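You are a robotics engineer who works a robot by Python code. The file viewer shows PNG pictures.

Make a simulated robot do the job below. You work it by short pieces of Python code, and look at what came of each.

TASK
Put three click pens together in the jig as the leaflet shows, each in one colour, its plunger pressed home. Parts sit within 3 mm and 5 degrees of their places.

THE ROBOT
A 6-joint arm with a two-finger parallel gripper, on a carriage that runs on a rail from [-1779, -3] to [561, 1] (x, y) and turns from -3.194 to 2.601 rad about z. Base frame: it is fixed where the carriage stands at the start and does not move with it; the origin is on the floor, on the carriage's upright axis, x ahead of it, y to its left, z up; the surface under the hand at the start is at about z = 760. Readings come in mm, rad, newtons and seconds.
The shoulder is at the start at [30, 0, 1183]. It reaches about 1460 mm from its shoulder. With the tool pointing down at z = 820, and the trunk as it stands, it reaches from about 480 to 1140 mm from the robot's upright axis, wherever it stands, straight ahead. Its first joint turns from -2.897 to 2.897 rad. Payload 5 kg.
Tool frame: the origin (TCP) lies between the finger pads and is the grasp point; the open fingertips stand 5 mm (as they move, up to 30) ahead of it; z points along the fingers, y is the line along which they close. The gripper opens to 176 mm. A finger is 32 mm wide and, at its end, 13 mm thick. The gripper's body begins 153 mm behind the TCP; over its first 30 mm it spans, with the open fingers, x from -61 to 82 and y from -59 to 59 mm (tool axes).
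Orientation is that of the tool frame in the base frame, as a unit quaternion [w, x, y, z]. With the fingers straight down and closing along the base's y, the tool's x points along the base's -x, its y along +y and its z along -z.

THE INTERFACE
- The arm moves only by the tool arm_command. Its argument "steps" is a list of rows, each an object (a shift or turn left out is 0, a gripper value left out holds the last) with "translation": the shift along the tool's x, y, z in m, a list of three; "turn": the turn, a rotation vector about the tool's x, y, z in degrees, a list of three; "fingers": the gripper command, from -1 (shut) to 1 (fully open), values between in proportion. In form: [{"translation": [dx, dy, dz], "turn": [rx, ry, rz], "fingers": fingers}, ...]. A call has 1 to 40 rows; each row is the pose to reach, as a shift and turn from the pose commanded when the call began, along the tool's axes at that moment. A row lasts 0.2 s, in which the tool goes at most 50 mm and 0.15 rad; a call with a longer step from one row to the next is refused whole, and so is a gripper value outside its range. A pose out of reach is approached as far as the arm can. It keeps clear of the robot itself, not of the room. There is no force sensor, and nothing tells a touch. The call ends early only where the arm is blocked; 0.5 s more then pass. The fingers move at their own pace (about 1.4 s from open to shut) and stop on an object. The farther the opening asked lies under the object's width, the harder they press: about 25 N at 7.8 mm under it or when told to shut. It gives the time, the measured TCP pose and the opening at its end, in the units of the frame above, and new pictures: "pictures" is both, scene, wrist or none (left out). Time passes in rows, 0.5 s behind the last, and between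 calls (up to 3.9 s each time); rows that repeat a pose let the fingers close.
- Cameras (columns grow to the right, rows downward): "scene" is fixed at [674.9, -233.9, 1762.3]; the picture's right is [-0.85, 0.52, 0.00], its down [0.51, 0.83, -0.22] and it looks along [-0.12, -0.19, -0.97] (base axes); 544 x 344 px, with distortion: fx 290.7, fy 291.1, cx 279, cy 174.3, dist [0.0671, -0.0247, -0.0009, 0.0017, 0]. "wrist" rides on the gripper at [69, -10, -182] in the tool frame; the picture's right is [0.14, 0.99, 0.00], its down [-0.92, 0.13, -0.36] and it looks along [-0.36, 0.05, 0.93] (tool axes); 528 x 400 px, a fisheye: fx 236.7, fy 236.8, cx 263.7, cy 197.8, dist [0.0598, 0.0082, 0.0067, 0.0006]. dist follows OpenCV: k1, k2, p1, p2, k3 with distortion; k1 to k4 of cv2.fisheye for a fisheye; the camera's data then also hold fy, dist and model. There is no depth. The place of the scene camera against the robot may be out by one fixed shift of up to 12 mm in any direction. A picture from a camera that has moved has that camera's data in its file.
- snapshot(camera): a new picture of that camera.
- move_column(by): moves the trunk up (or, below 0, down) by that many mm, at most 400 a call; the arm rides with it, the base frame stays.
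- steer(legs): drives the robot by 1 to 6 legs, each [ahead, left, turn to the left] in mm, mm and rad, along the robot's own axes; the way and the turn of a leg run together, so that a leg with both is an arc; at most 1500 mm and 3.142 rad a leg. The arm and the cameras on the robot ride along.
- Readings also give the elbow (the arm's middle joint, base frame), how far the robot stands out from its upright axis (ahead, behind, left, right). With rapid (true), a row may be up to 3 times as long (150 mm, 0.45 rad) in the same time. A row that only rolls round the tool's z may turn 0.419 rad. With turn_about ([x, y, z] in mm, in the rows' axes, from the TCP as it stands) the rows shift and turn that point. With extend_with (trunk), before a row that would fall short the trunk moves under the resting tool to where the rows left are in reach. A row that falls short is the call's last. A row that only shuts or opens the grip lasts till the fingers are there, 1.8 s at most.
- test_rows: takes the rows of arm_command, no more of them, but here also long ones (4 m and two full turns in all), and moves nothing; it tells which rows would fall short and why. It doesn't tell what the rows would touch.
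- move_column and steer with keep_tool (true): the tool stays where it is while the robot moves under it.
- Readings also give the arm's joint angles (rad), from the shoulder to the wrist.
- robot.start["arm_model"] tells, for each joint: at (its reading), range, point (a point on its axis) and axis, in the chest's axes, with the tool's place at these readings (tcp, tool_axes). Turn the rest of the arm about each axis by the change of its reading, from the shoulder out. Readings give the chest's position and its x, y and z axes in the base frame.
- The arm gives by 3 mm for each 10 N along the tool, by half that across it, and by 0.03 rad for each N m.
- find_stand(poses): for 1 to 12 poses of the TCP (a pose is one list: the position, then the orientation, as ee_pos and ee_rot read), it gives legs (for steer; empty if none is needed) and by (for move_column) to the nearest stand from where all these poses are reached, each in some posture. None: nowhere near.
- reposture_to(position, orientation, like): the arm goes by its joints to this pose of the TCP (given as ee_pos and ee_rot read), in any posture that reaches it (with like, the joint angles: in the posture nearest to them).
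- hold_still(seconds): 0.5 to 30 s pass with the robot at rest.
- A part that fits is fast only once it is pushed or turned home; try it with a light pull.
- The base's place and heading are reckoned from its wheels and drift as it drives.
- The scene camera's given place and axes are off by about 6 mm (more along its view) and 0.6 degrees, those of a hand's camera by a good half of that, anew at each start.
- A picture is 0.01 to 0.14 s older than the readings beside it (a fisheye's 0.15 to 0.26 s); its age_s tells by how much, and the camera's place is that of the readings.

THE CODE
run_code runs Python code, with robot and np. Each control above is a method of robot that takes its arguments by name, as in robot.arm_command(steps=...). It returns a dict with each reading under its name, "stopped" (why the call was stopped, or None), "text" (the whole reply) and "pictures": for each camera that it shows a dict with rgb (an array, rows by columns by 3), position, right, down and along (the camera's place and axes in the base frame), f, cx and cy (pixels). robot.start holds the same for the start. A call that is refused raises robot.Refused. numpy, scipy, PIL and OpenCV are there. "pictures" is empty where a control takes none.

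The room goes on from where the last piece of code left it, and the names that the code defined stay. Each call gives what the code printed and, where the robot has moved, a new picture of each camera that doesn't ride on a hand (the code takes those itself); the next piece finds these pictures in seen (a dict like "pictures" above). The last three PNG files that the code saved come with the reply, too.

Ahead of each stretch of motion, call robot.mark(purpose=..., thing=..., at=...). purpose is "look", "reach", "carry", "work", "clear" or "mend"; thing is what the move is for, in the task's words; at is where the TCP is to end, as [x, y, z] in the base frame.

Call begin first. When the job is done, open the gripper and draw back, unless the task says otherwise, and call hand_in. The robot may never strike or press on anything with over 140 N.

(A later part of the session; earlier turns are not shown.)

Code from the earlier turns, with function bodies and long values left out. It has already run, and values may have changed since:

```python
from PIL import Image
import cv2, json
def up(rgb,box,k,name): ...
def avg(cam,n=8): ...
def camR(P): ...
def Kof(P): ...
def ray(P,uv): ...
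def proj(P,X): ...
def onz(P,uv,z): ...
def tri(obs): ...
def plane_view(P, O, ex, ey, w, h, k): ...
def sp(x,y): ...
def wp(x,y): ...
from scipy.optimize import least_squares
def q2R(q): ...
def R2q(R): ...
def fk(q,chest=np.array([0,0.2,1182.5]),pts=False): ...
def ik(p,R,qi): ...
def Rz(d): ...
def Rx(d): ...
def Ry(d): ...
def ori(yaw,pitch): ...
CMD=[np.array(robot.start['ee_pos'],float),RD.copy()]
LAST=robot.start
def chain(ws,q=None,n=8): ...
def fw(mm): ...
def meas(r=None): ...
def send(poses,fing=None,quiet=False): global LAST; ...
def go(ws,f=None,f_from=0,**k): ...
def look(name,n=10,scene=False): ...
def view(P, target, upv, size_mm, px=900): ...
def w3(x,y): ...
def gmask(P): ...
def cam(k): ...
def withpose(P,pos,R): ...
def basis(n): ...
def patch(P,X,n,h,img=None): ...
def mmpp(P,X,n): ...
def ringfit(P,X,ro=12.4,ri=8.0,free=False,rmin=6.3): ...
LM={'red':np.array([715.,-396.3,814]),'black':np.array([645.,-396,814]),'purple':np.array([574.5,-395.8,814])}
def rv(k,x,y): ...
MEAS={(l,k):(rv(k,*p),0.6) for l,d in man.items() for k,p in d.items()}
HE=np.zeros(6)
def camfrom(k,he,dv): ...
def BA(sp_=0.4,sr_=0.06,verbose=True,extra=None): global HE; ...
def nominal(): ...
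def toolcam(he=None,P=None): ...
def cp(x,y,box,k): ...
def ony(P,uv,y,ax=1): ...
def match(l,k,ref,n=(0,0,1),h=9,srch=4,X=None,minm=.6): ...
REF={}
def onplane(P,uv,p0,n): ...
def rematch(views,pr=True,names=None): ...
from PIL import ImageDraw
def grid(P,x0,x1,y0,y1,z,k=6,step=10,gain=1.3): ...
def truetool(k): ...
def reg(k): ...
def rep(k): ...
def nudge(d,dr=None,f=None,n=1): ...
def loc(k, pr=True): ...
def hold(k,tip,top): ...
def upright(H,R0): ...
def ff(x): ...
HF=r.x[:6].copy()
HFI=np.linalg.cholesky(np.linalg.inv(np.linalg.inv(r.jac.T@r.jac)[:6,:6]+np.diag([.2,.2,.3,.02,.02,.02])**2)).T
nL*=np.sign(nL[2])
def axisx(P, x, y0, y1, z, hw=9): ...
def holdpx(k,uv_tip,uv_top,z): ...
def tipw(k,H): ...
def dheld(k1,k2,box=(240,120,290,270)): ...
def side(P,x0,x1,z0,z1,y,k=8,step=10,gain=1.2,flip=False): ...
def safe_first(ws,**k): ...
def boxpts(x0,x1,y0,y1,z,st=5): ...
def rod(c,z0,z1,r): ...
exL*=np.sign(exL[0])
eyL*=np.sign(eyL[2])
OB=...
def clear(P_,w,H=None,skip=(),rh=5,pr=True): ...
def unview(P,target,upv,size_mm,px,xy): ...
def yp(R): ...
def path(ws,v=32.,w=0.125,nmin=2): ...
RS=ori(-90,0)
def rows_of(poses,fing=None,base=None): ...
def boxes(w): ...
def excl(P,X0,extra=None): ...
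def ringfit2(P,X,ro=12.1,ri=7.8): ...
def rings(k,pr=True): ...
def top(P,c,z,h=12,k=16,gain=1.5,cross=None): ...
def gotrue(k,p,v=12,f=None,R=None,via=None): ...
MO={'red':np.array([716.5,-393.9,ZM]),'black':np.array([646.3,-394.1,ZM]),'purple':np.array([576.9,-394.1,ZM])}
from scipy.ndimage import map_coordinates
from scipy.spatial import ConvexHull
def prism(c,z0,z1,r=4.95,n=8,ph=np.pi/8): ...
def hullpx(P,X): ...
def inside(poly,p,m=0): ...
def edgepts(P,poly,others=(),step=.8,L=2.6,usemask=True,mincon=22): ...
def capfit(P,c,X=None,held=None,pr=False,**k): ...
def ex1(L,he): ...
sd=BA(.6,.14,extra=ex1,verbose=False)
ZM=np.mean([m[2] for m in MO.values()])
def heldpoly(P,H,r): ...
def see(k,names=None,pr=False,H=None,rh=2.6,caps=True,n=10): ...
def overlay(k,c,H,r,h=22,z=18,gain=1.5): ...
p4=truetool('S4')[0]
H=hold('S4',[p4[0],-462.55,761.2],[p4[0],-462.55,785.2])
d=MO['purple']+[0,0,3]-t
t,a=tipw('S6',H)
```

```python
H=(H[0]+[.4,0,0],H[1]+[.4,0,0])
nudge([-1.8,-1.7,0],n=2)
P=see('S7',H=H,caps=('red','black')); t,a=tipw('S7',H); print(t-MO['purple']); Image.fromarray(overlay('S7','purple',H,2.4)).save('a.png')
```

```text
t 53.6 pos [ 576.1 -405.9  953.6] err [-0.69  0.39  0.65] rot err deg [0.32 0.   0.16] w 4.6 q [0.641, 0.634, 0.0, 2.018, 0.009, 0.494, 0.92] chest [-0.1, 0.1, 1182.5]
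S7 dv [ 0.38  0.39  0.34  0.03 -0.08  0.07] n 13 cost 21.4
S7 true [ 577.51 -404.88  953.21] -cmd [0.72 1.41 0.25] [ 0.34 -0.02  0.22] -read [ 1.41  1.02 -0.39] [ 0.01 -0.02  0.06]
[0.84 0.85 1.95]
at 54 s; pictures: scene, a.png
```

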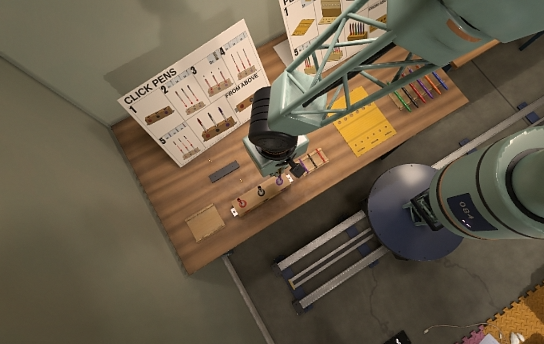

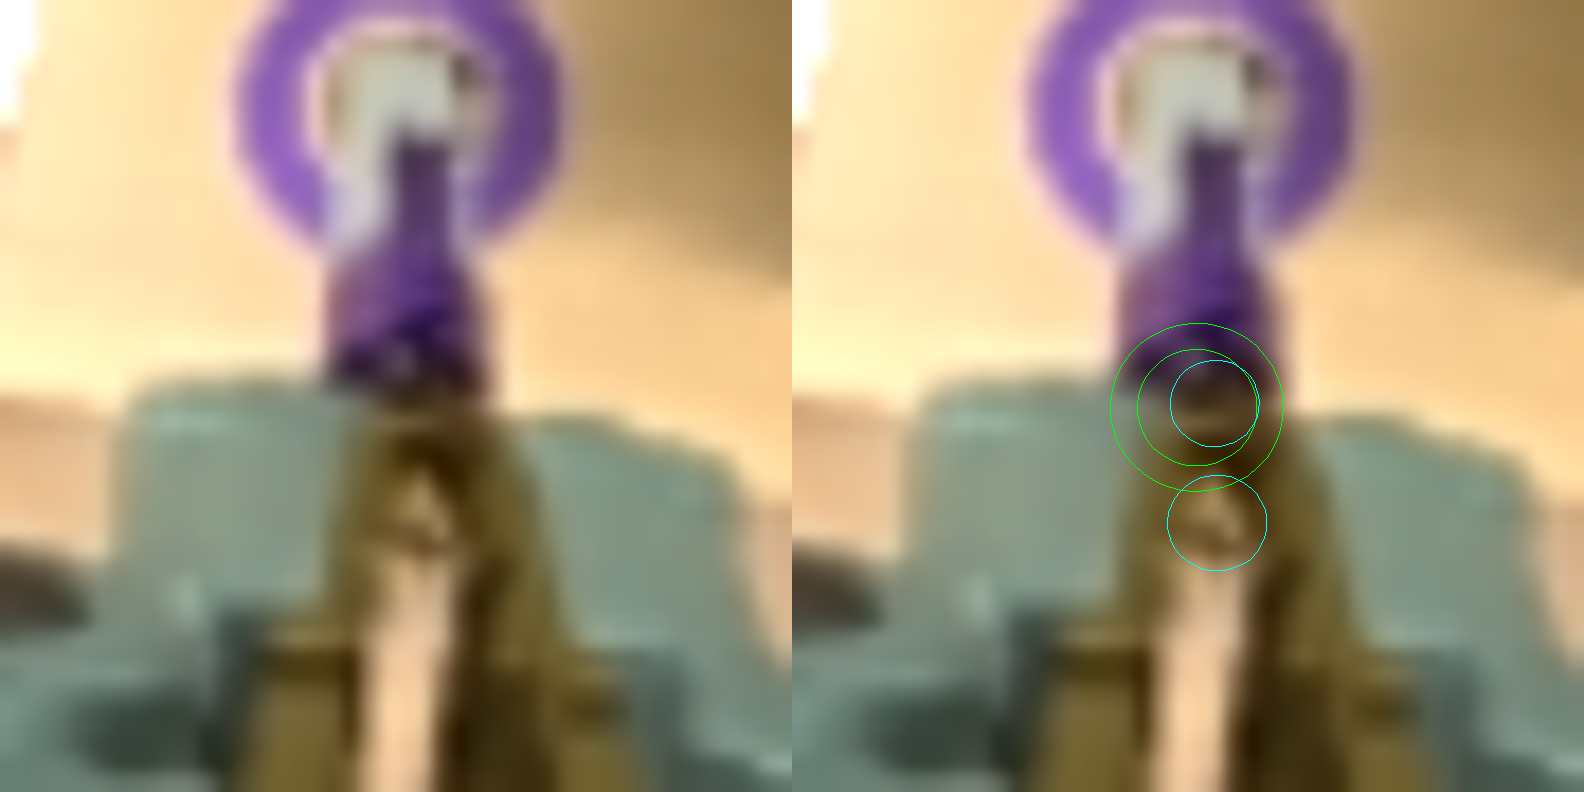

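```python
go([(CMD[0]+[-.4,-.55,-1.5],CMD[1]),(CMD[0]+[-.4,-.55,-6],CMD[1])],v=2.5)
P=see('S8',H=H,caps=('red','black')); t,a=tipw('S8',H); print(t-MO['purple']); Image.fromarray(overlay('S8','purple',H,2.4)).save('a.png')
```

```text
t 54.6 pos [ 574.9 -406.4  946.8] err [-1.49  0.44 -0.15] rot err deg [0.24 0.08 0.16] w 4.6 q [0.642, 0.641, 0.0, 2.023, 0.007, 0.482, 0.918] chest [0.1, 0.1, 1182.5]
S8 dv [ 0.72 -0.78  0.44 -0.04 -0.11  0.02] n 13 cost 19.5
S8 true [ 575.53 -406.27  947.71] -cmd [-0.86  0.57  0.76] [0.24 0.07 0.18] -read [0.63 0.13 0.91] [-0.01 -0.02  0.02]
[-1.2  -0.61 -3.56]
at 55 s; pictures: scene, a.png
```

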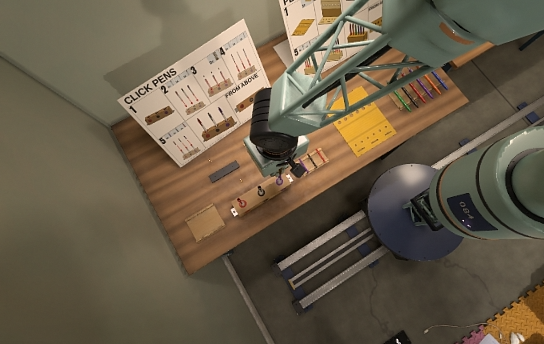

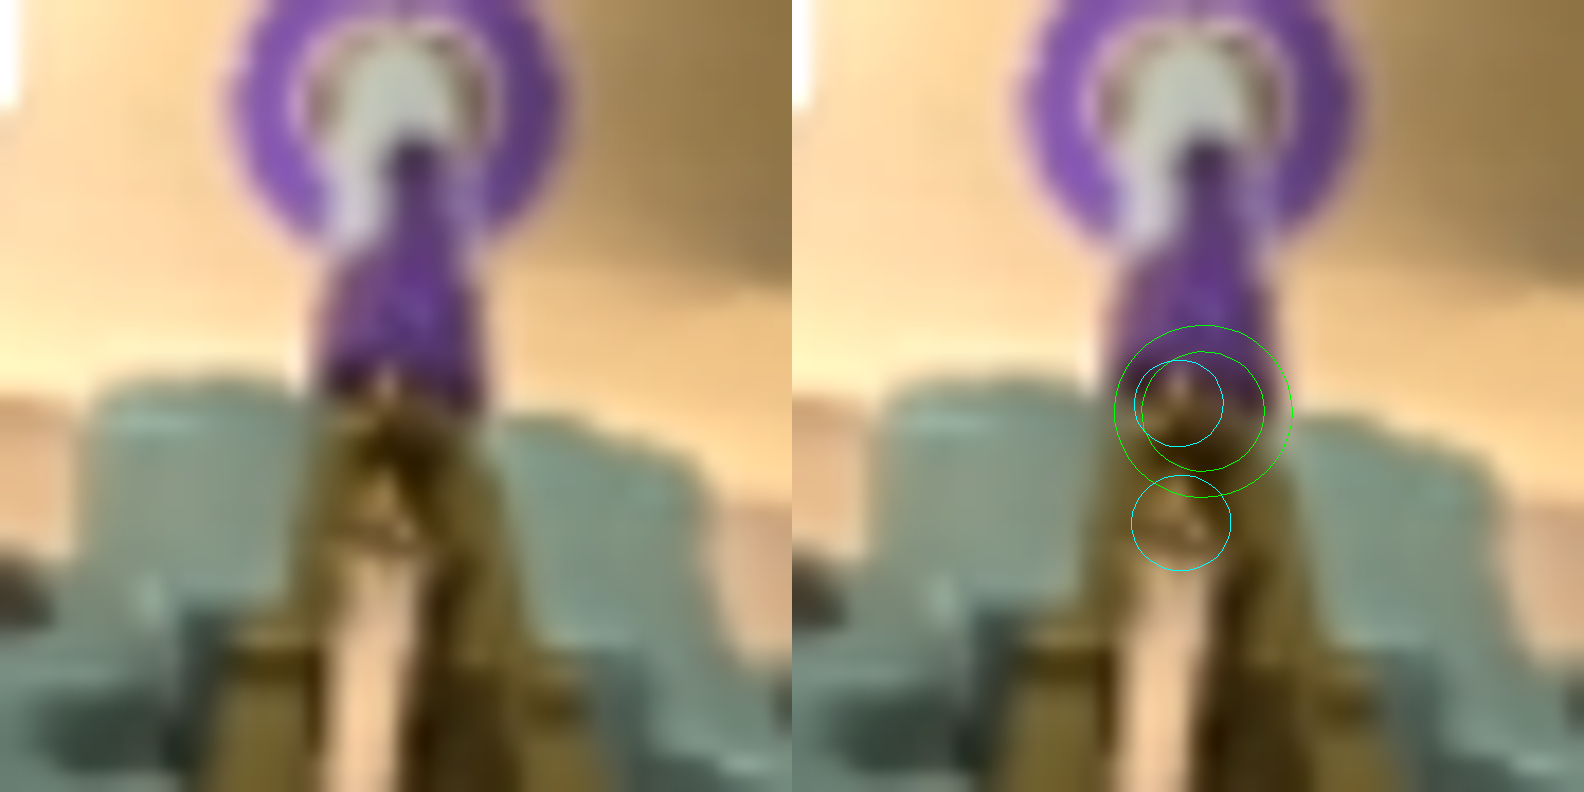

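```python
go([(CMD[0]+[.6,.3,-8],CMD[1])],v=4)
P=see('S9',H=H,caps=('red','black')); t,a=tipw('S9',H); print(t-MO['purple']); o1=overlay('S9','purple',H,2.4,z=12)
if (t-MO['purple'])[2]<-9:
    robot.mark(purpose='clear',thing='spring',at=[600,-430,965])
    nudge([0,0,0],f=fw(16)); P=see('S10',caps=('red','black'))
    o1=np.vstack([o1,overlay('S10','purple',None,2.4,z=12)])
Image.fromarray(o1).save('a.png')
```

```text
t 55.6 pos [ 576.6 -405.2  938. ] err [-0.39  1.34 -0.95] rot err deg [0.24 0.08 0.16] w 4.6 q [0.641, 0.653, 0.0, 2.025, 0.007, 0.468, 0.922] chest [0.1, 0.2, 1182.5]
S9 dv [ 0.73 -0.32  1.12 -0.1  -0.1  -0.02] n 13 cost 24.0
S9 true [ 576.17 -405.66  938.79] -cmd [-0.82  0.88 -0.17] [0.22 0.15 0.2 ] -read [-0.43 -0.46  0.79] [-0.02  0.07  0.03]
[ -0.62  -0.01 -12.49]
t 56.4 pos [ 576.6 -405.2  938.3] err [-0.39  1.34 -0.65] rot err deg [0.24 0.08 0.16] w 15.9 q [0.641, 0.653, 0.0, 2.025, 0.007, 0.468, 0.922] chest [-0.0, 0.2, 1182.5]
S10 dv [ 0.74 -0.39  0.2  -0.05 -0.12 -0.02] n 13 cost 16.9
S10 true [ 576.16 -405.69  938.16] -cmd [-0.83  0.85 -0.79] [0.24 0.1  0.19] -read [-0.44 -0.49 -0.14] [-0.01  0.02  0.03]
at 56 s; pictures: scene, a.png
```

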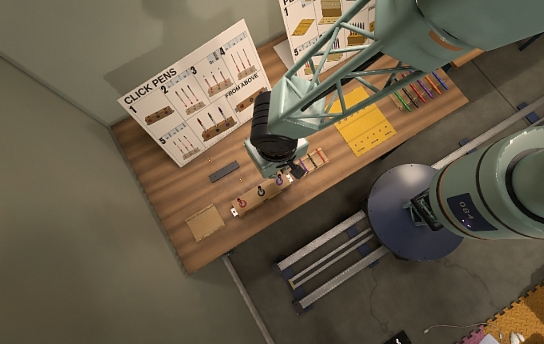

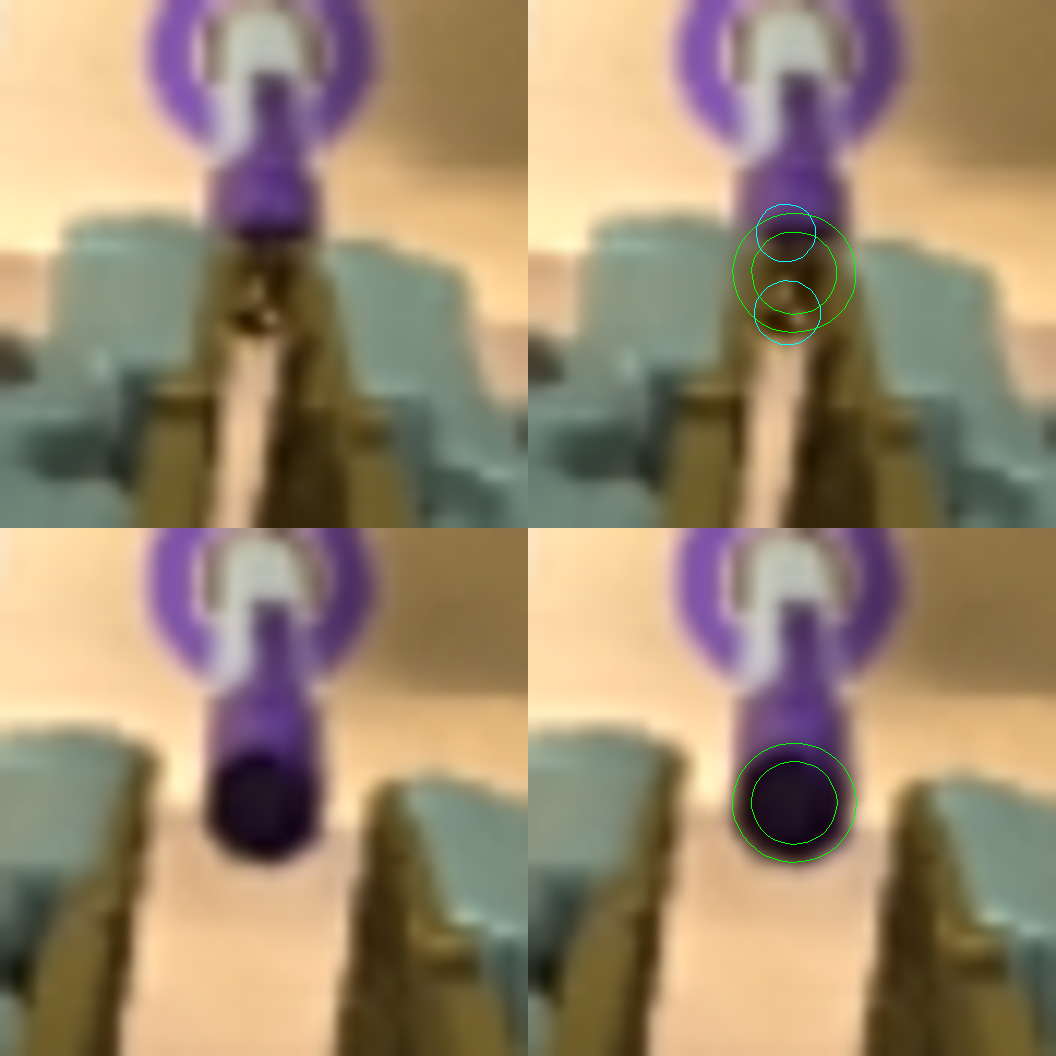

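```python
OB.pop('sp2',None); s=np.array([682.8,-471.7])
ws=[(CMD[0]+[2,-14,12],RS,14),([630,-462,945],RS),([678,-481,880],RS),([s[0]+.3,s[1]-10,828],RS,24),([s[0]+.3,s[1]-10,803.5],RS,12)]
P_=path(ws,v=34); clear(P_,16)
robot.mark(purpose='reach',thing='spring',at=[683,-482,803])
send(P_)
P=see('T1'); print(truetool('T1')[0])
Image.fromarray(np.hstack([top(cam('T1'),s,z,k=20,gain=2.3,h=14) for z in (761.2,785.2)])).save('c.png'); up(P['rgb'],(0,0,528,400),2,'a.png')
```

```text
11 rows; clearances {'jig': (38.7, 10, 'box1'), 'table': (15.0, 10, 'box0'), 'plate': (21.3, 10, 'box0'), 'black': (37.5, 2, 'box0'), 'purple': (8.6, 0, 'box0'), 'sp1': (0.0, 9, 'box0'), 'refills': (41.2, 10, 'box1')}
t 59.1 pos [ 682.4 -481.   803.2] err [-0.7  0.7 -0.3] rot err deg [-0.    0.16  0.24] w 15.9 q [0.635, 0.937, 0.0, 1.717, -0.002, 0.489, 0.934] chest [-0.1, 0.3, 1182.5]
T1 dv [ 0.45 -0.52 -1.26  0.01  0.    0.15] n 6 cost 27.9
T1 true [ 681.47 -481.14  804.15] -cmd [-1.63  0.56  0.65] [-0.05  0.09  0.24] -read [-0.93 -0.14  0.95] [-0.05 -0.08 -0.01]
[ 681.47 -481.14  804.15]
at 59 s; pictures: scene, c.png, a.png
```

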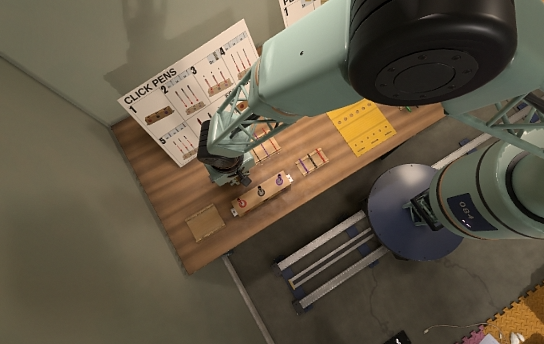

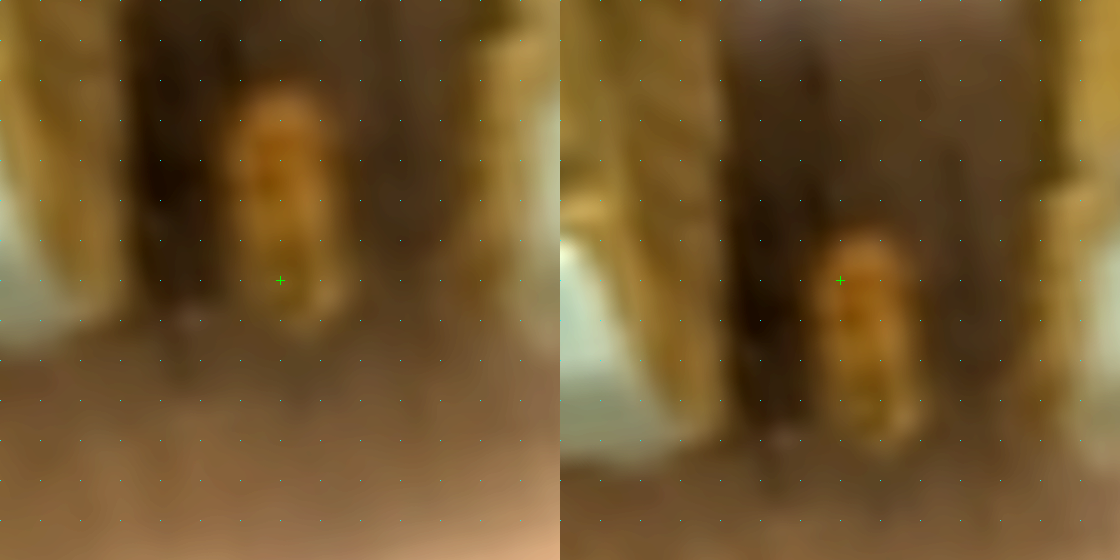

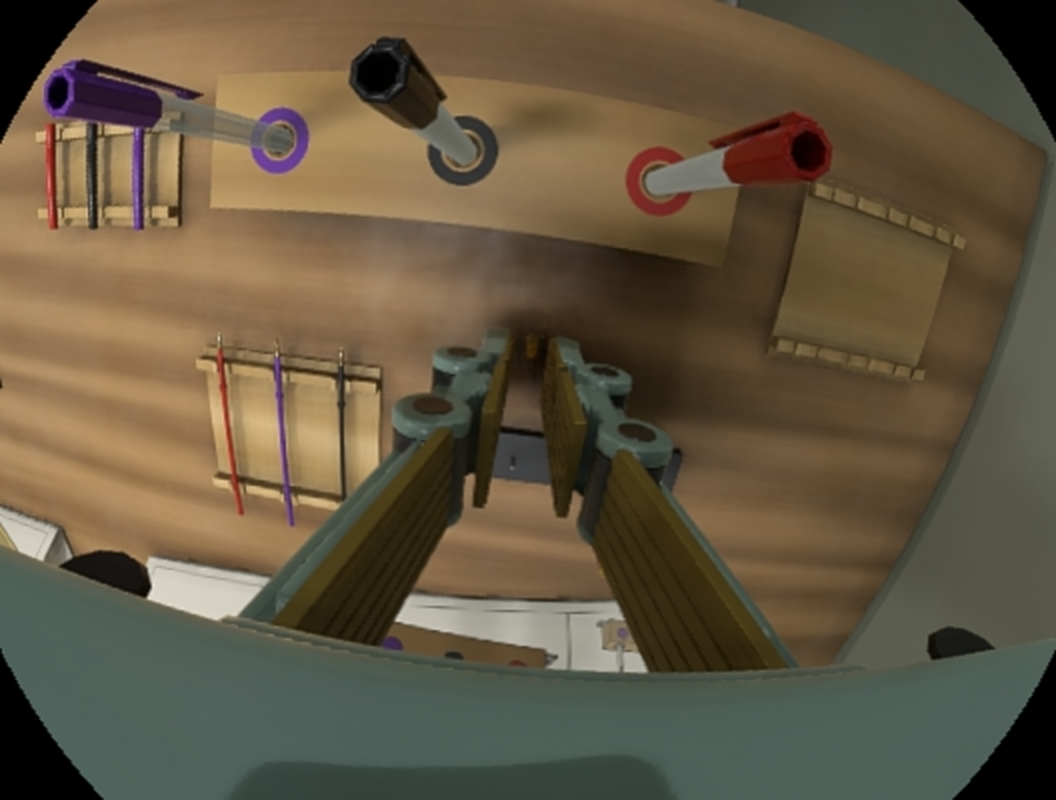

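```python
nudge([0,0,0],f=-1); P=see('T2')
p4=truetool('T2')[0]; H=hold('T2',[p4[0],-471.5,761.2],[p4[0],-471.5,785.2])
assert 3.5<LAST['gripper_width']<5.5
pi_=MO['black']+[0,0,3]-RS@H[0]+[.6,0,-.3]
ws=[(CMD[0]+[0,0,60],RS),([676,-468,935],RS),([655,-418,968],RS),(pi_+[0,0,7],RS,14),(pi_,RS,5)]
P_=path(ws,v=32); clear(P_,5,H,rh=2.5)
robot.mark(purpose='carry',thing='spring',at=[646,-404,939])
send(P_)
P=see('T3',H=H,caps=('red','purple')); t,a=tipw('T3',H); print(t-MO['black']); Image.fromarray(overlay('T3','black',H,2.4)).save('a.png')
```

```text
t 59.6 pos [ 682.3 -481.   803.2] err [-0.8  0.7 -0.3] rot err deg [-0.16  0.16  0.24] w 4.5 q [0.635, 0.937, 0.0, 1.717, -0.002, 0.487, 0.934] chest [-0.0, 0.2, 1182.5]
T2 dv [ 0.33 -0.39 -1.2  -0.03 -0.04  0.15] n 6 cost 24.0
T2 true [ 681.4  -481.14  804.27] -cmd [-1.7   0.56  0.77] [-0.1   0.03  0.23] -read [-0.9  -0.14  1.07] [ 0.07 -0.13 -0.01]
tip [ 9.71  0.06 43.05] top [ 9.67  0.05 19.05]
10 rows; clearances {'jig': (38.8, 0, 'box1'), 'table': (13.1, 0, 'held'), 'plate': (30.8, 0, 'box0'), 'black': (3.3, 9, 'held'), 'sp1': (-0.4, 0, 'held')}
t 62.0 pos [ 645.6 -403.   951.3] err [-1.18  0.9  -2.33] rot err deg [-0.08  0.24  0.24] w 4.5 q [0.579, 0.684, 0.0, 1.888, -0.002, 0.571, 0.99] chest [0.1, 0.1, 1182.5]
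T3 dv [-0.03  0.21  0.71  0.    0.07  0.1 ] n 12 cost 37.0
T3 true [ 645.56 -403.4   953.26] -cmd [-1.22  0.5  -0.37] [-0.02  0.19  0.17] -read [-0.04 -0.4   1.96] [ 0.06 -0.05 -0.07]
[-0.79  0.49  2.33]
at 62 s; pictures: scene, a.png
```

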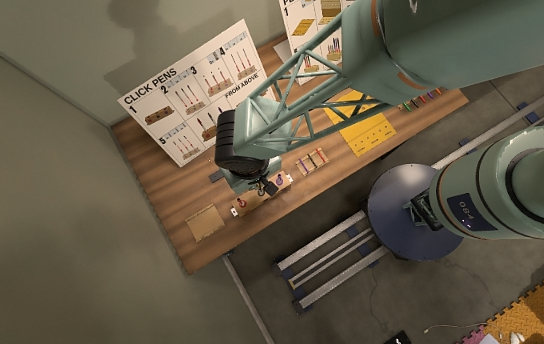

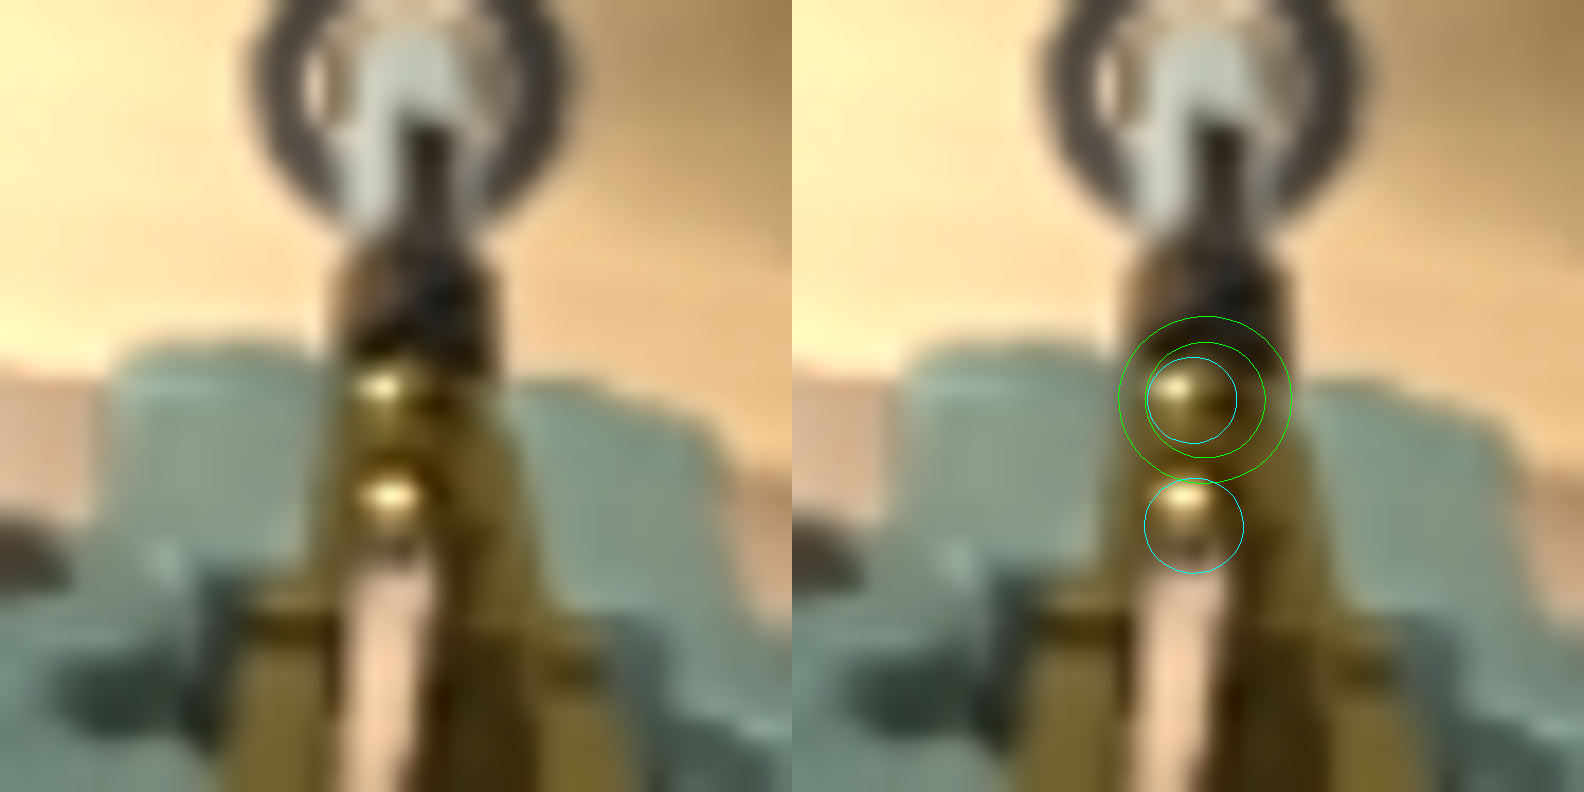

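```python
go([(CMD[0]+[.5,-.35,-2],CMD[1]),(CMD[0]+[.5,-.35,-7],CMD[1])],v=2.5)
P=see('T4',H=H,caps=('red','purple')); t,a=tipw('T4',H); print(t-MO['black']); Image.fromarray(overlay('T4','black',H,2.4)).save('a.png')
```

```text
t 62.9 pos [ 647.3 -402.3  948.2] err [0.02 1.95 1.57] rot err deg [-0.16  0.16  0.24] w 4.5 q [0.579, 0.691, 0.0, 1.89, -0.002, 0.56, 0.99] chest [-0.0, 0.2, 1182.5]
T4 dv [ 0.49 -0.28  0.84 -0.06  0.1   0.02] n 12 cost 35.7
T4 true [ 646.29 -403.73  948.69] -cmd [-0.99  0.52  2.06] [-0.09  0.1   0.18] -read [-1.01 -1.43  0.49] [ 0.07 -0.06 -0.07]
[ 0.01  0.1  -2.26]
at 63 s; pictures: scene, a.png
```

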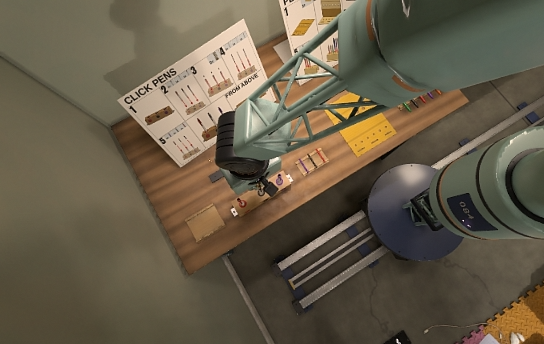

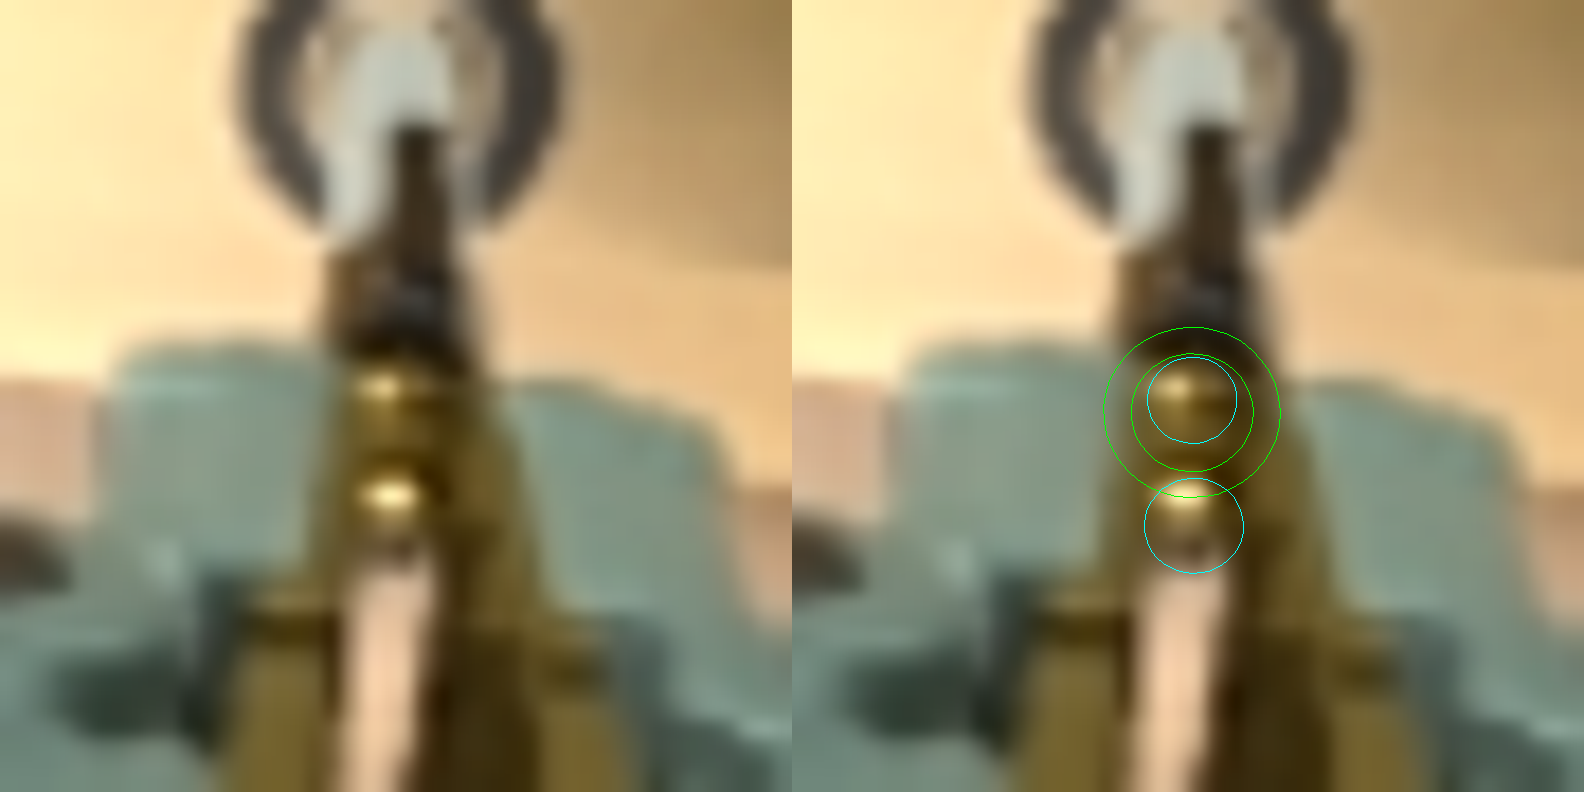

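```python
go([(CMD[0]+[0,0,-4],CMD[1])],v=2.5)
P=see('T5',H=H,caps=('red','purple')); t,a=tipw('T5',H); print(t-MO['black']); o1=overlay('T5','black',H,2.4,z=12)
Image.fromarray(o1).save('a.png')
```

```text
t 63.6 pos [ 646.8 -405.8  943.4] err [-0.48 -1.55  0.77] rot err deg [-0.    0.16  0.24] w 4.5 q [0.581, 0.696, 0.0, 1.89, -0.002, 0.555, 0.988] chest [0.1, 0.2, 1182.5]
T5 dv [-0.37 -0.34  0.1   0.11  0.02  0.09] n 12 cost 27.6
T5 true [ 646.21 -404.83  944.56] -cmd [-1.07 -0.57  1.93] [-0.01  0.08  0.19] -read [-0.59  0.97  1.16] [-0.01 -0.08 -0.05]
[-0.07 -0.93 -6.37]
at 64 s; pictures: scene, a.png
```

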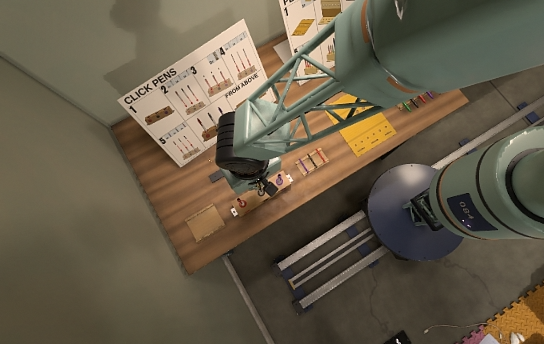

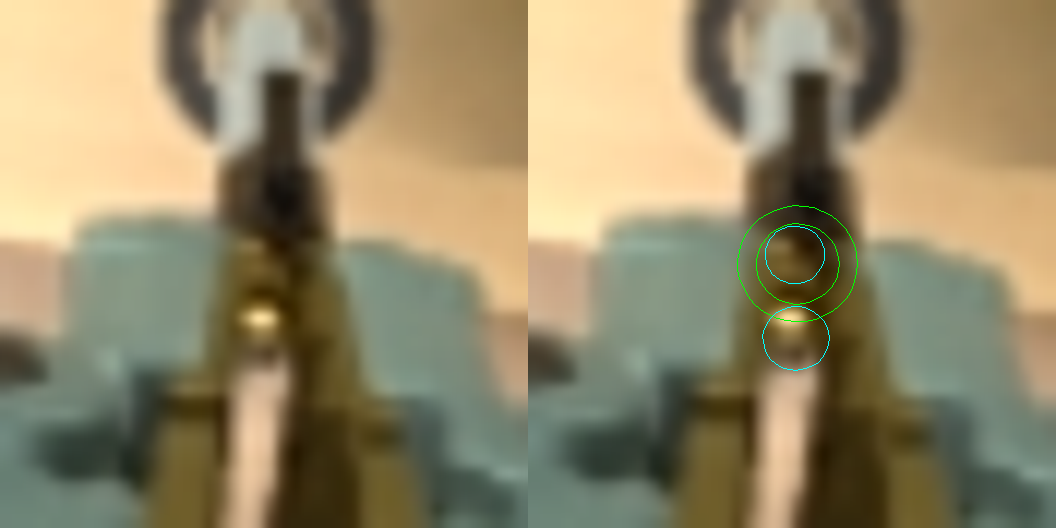

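```python
send([(CMD[0]+[0,.2,-2.5],CMD[1]),(CMD[0]+[0,.4,-4.5],CMD[1]),(CMD[0]+[0,.4,-4.5],CMD[1]),(CMD[0]+[0,.4,-4.5],CMD[1])],[None,None,None,fw(16)])
P=see('T6'); Image.fromarray(overlay('T6','black',None,2.4,z=12)).save('a.png')
OB.pop('sp1',None); s=np.array([740.0,-592.2])
ws=[(CMD[0]+[2,-14,12],RS,14),([690,-495,930],RS),([735,-595,865],RS),([s[0]+.6,s[1]-10.3,828],RS,24),([s[0]+.6,s[1]-10.3,803.2],RS,12)]
P_=path(ws,v=36); clear(P_,16);
```

```text
t 64.9 pos [ 646.6 -404.1  937.9] err [-0.68 -0.25 -0.23] rot err deg [-0.16  0.16  0.24] w 15.7 q [0.579, 0.703, 0.0, 1.89, -0.003, 0.548, 0.991] chest [-0.0, 0.2, 1182.5]
T6 dv [ 0.34 -0.25  0.66 -0.03 -0.01  0.07] n 13 cost 30.5
T6 true [ 647.32 -404.45  938.47] -cmd [ 0.04 -0.59  0.34] [-0.05  0.05  0.2 ] -read [ 0.72 -0.35  0.57] [ 0.12 -0.11 -0.04]
13 rows; clearances {'leaflet': (17.4, 12, 'box0'), 'table': (14.7, 12, 'box0'), 'plate': (40.4, 12, 'box0'), 'red': (40.1, 0, 'box1'), 'black': (7.5, 0, 'box0'), 'purple': (40.7, 0, 'box1'), 'sp0': (0.0, 11, 'box0')}
at 65 s; pictures: scene, a.png
```

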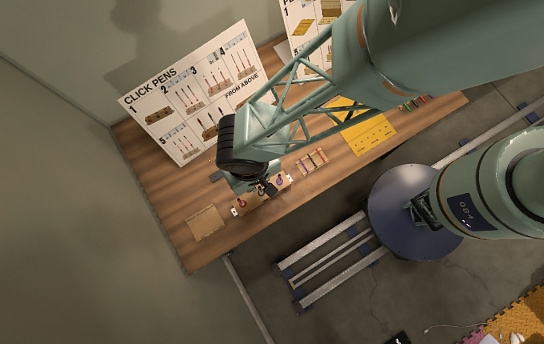

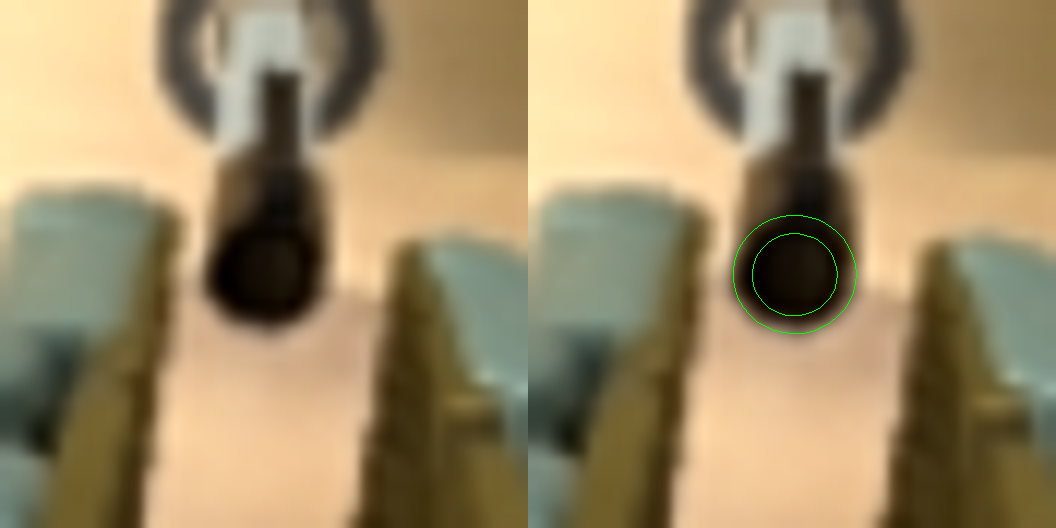

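```python
robot.mark(purpose='reach',thing='spring',at=[740,-602,803])
send(P_)
P=see('U1',caps=False); print(truetool('U1')[0])
Image.fromarray(np.hstack([top(cam('U1'),s,z,k=20,gain=2.3,h=14) for z in (761.2,785.2)])).save('c.png'); up(P['rgb'],(0,0,528,400),2,'a.png')
```

```text
t 67.9 pos [ 739.7 -603.5  802.9] err [-0.9 -1.  -0.3] rot err deg [-0.08  0.24  0.24] w 15.7 q [0.703, 1.059, 0.0, 1.367, -0.002, 0.716, 0.866] chest [-0.0, 0.1, 1182.5]
U1 dv [ 0.03  0.03  0.43 -0.07  0.1   0.06] n 6 cost 22.1
U1 true [ 740.36 -602.05  803.9 ] -cmd [-0.24  0.45  0.7 ] [0.05 0.19 0.26] -read [0.66 1.45 1.  ] [ 0.13 -0.06  0.02]
[ 740.36 -602.05  803.9 ]
at 68 s; pictures: scene, c.png, a.png
```

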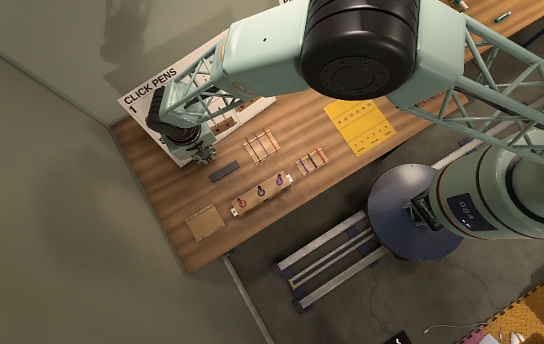

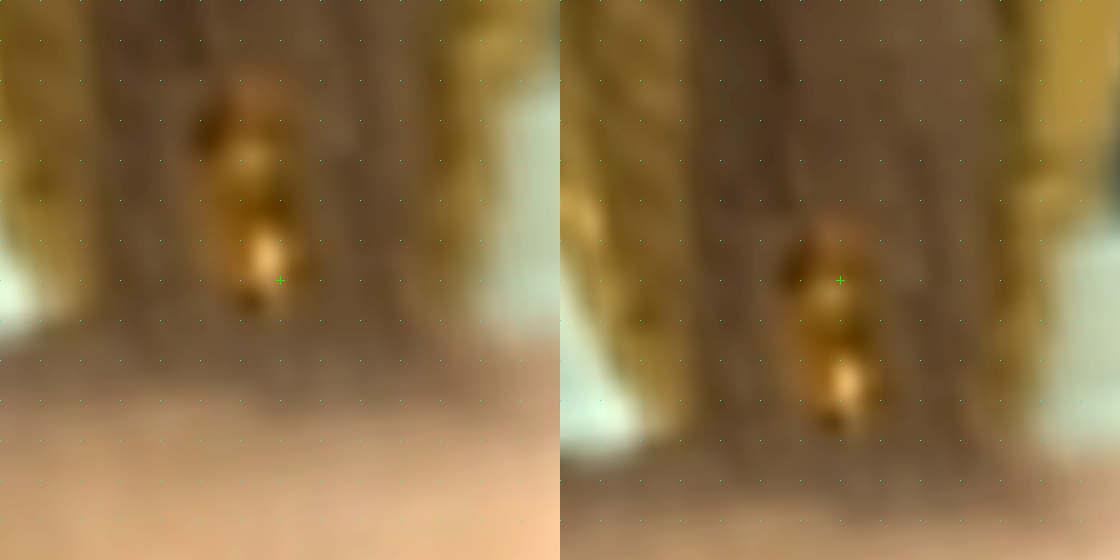

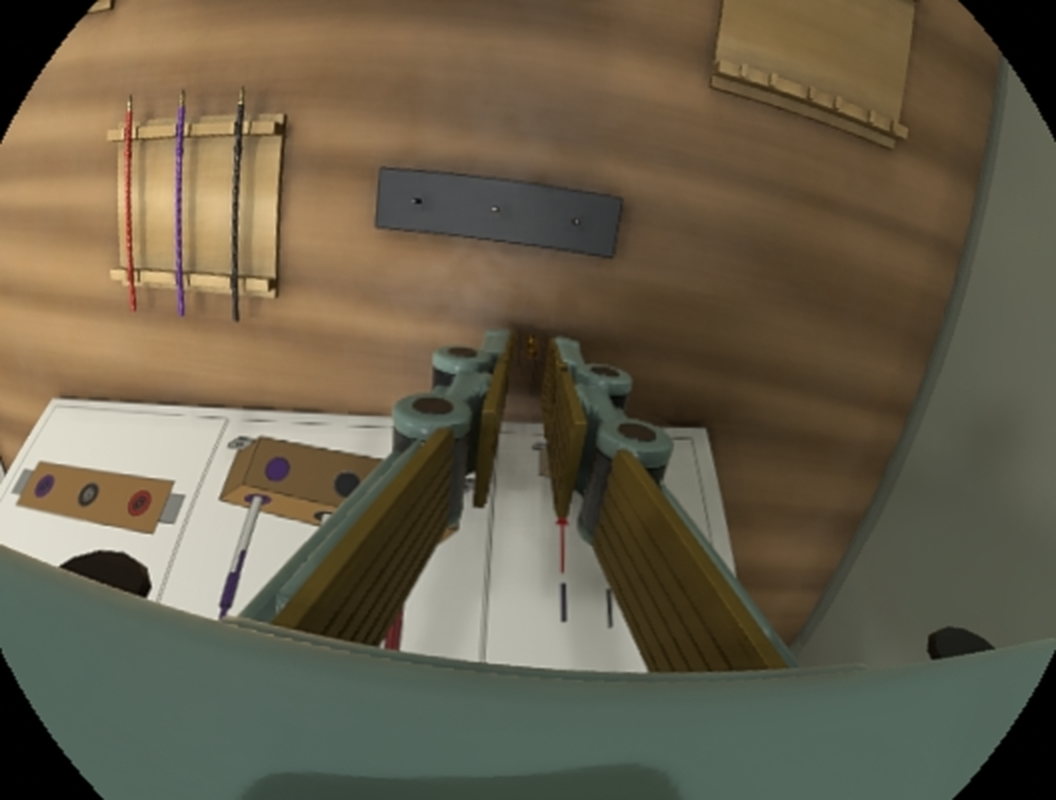

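```python
nudge([0,0,0],f=-1); P=see('U2',caps=False)
assert 3.5<LAST['gripper_width']<5.5
p4=truetool('U2')[0]; H=hold('U2',[p4[0],-592.7,761.2],[p4[0],-592.7,785.2])
pi_=MO['red']+[0,0,3]-RS@H[0]+[1.0,0,-.3]
ws=[(CMD[0]+[0,3,45],RS),([730,-520,915],RS),([719,-425,966],RS),(pi_+[0,0,7],RS,14),(pi_,RS,5)]
P_=path(ws,v=34); clear(P_,5,H,rh=2.5)
robot.mark(purpose='carry',thing='spring',at=[716,-404,939])
send(P_)
P=see('U3',H=H,caps=('black','purple')); t,a=tipw('U3',H); print(t-MO['red']); Image.fromarray(overlay('U3','red',H,2.4)).save('a.png')
Image.fromarray(plane_view(cam('U1'),LM['Lcor']+exL*425+eyL*150,-exL,-eyL,300,150,5)).save('b.png')
```

```text
t 68.4 pos [ 739.7 -603.4  803. ] err [-0.9 -0.9 -0.2] rot err deg [-0.08  0.24  0.24] w 4.4 q [0.703, 1.059, 0.0, 1.367, -0.002, 0.716, 0.866] chest [-0.0, 0.2, 1182.5]
U2 dv [-0.44 -0.1   0.11 -0.04  0.07  0.08] n 6 cost 17.1
U2 true [ 740.05 -602.01  803.67] -cmd [-0.55  0.49  0.47] [0.07 0.14 0.29] -read [0.35 1.39 0.67] [ 0.15 -0.1   0.05]
tip [ 9.26  0.15 42.48] top [ 9.29  0.09 18.48]
12 rows; clearances {'leaflet': (26.8, 0, 'box0'), 'table': (15.7, 0, 'held'), 'plate': (44.7, 0, 'held'), 'red': (3.2, 11, 'held'), 'sp0': (-0.7, 0, 'held')}
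t 71.2 pos [ 716.5 -403.5  952.9] err [-0.5   0.03 -0.2 ] rot err deg [-0.08  0.24  0.24] w 4.4 q [0.531, 0.745, 0.0, 1.738, -0.002, 0.66, 1.037] chest [0.1, 0.1, 1182.5]
U3 dv [-0.62 -0.45  0.84  0.   -0.06 -0.02] n 12 cost 37.9
U3 true [ 715.92 -403.31  953.18] -cmd [-1.08  0.22  0.08] [-0.    0.16  0.2 ] -read [-0.58  0.19  0.28] [ 0.08 -0.09 -0.04]
[-0.23  0.21  2.78]
at 71 s; pictures: scene, a.png, b.png
```

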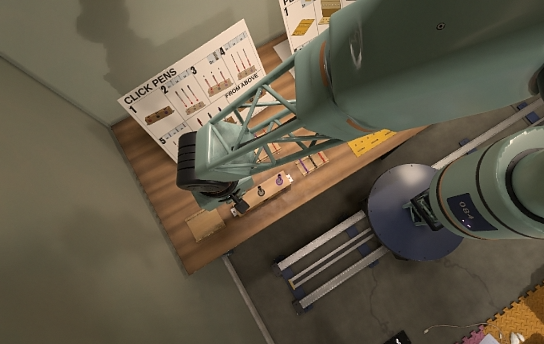

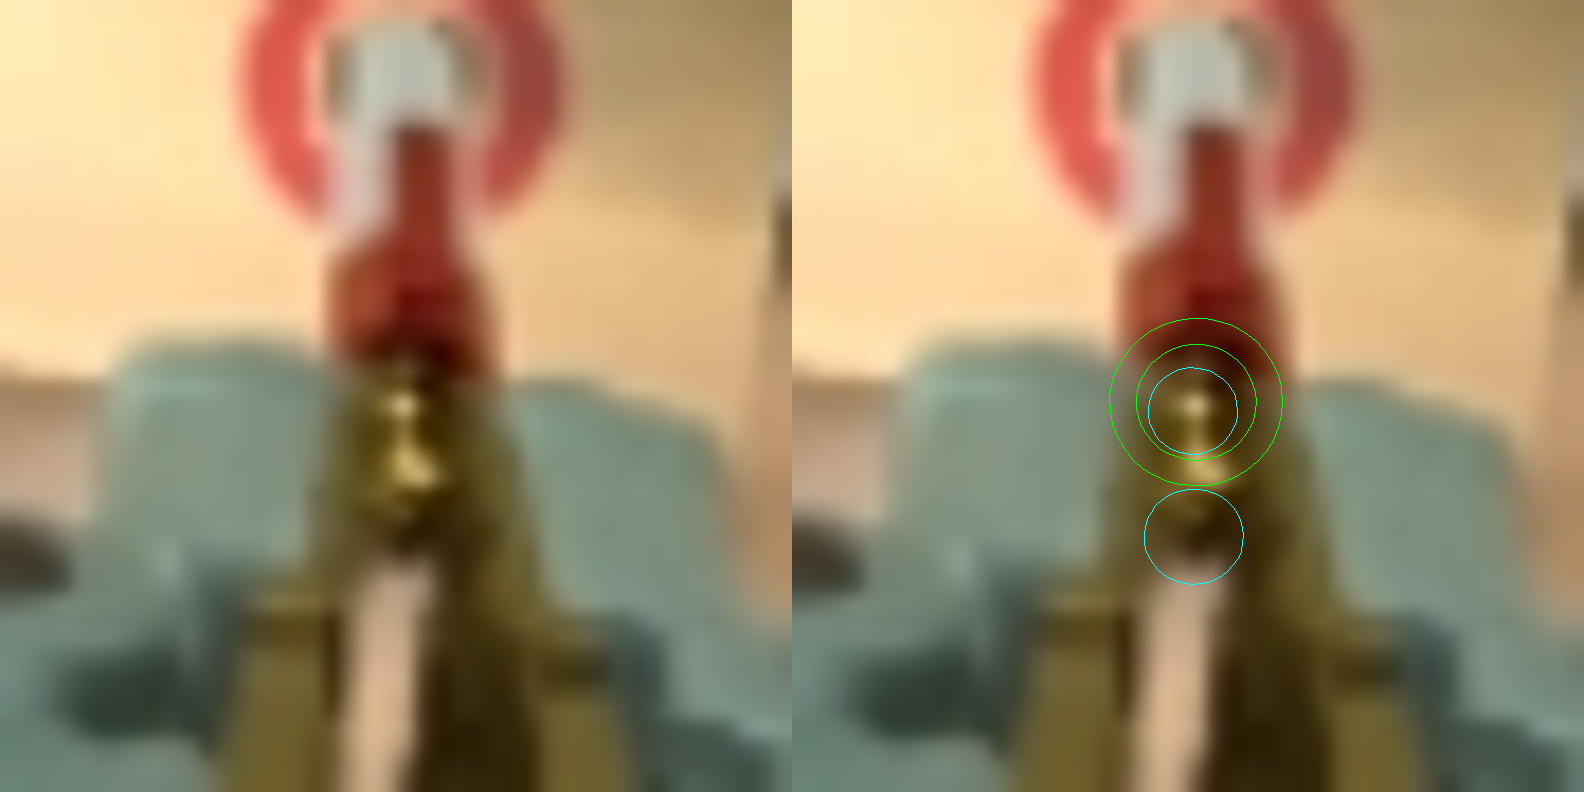

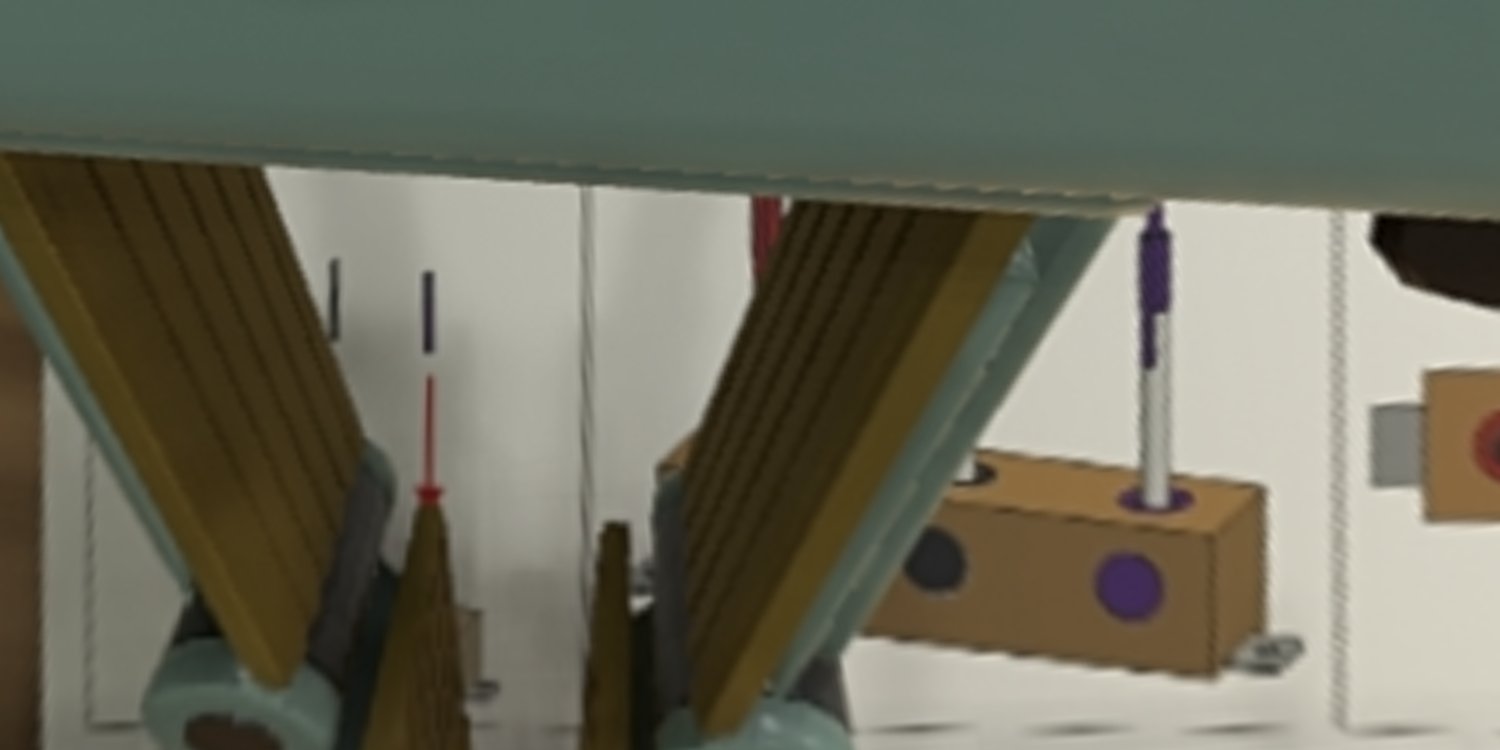

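```python
H=(H[0]+[.5,0,0],H[1]+[.5,0,0])
go([(CMD[0]+[.3,-.5,-2],CMD[1]),(CMD[0]+[.3,-.5,-9.5],CMD[1])],v=2.5)
P=see('U4',H=H,caps=('black','purple')); t,a=tipw('U4',H); print(t-MO['red']); Image.fromarray(overlay('U4','red',H,2.4)).save('a.png')
```

```text
t 72.5 pos [ 716.  -403.7  943.8] err [-1.3   0.33  0.2 ] rot err deg [-0.08  0.24  0.24] w 4.4 q [0.531, 0.756, 0.0, 1.742, -0.002, 0.646, 1.037] chest [-0.0, 0.2, 1182.5]
U4 dv [ 0.5  -0.6   0.79 -0.03 -0.    0.02] n 12 cost 27.1
U4 true [ 716.02 -403.64  944.22] -cmd [-1.28  0.38  0.62] [-0.06  0.04  0.21] -read [0.02 0.06 0.42] [ 0.02 -0.2  -0.03]
[-0.05  0.34 -6.19]
at 73 s; pictures: scene, a.png
```

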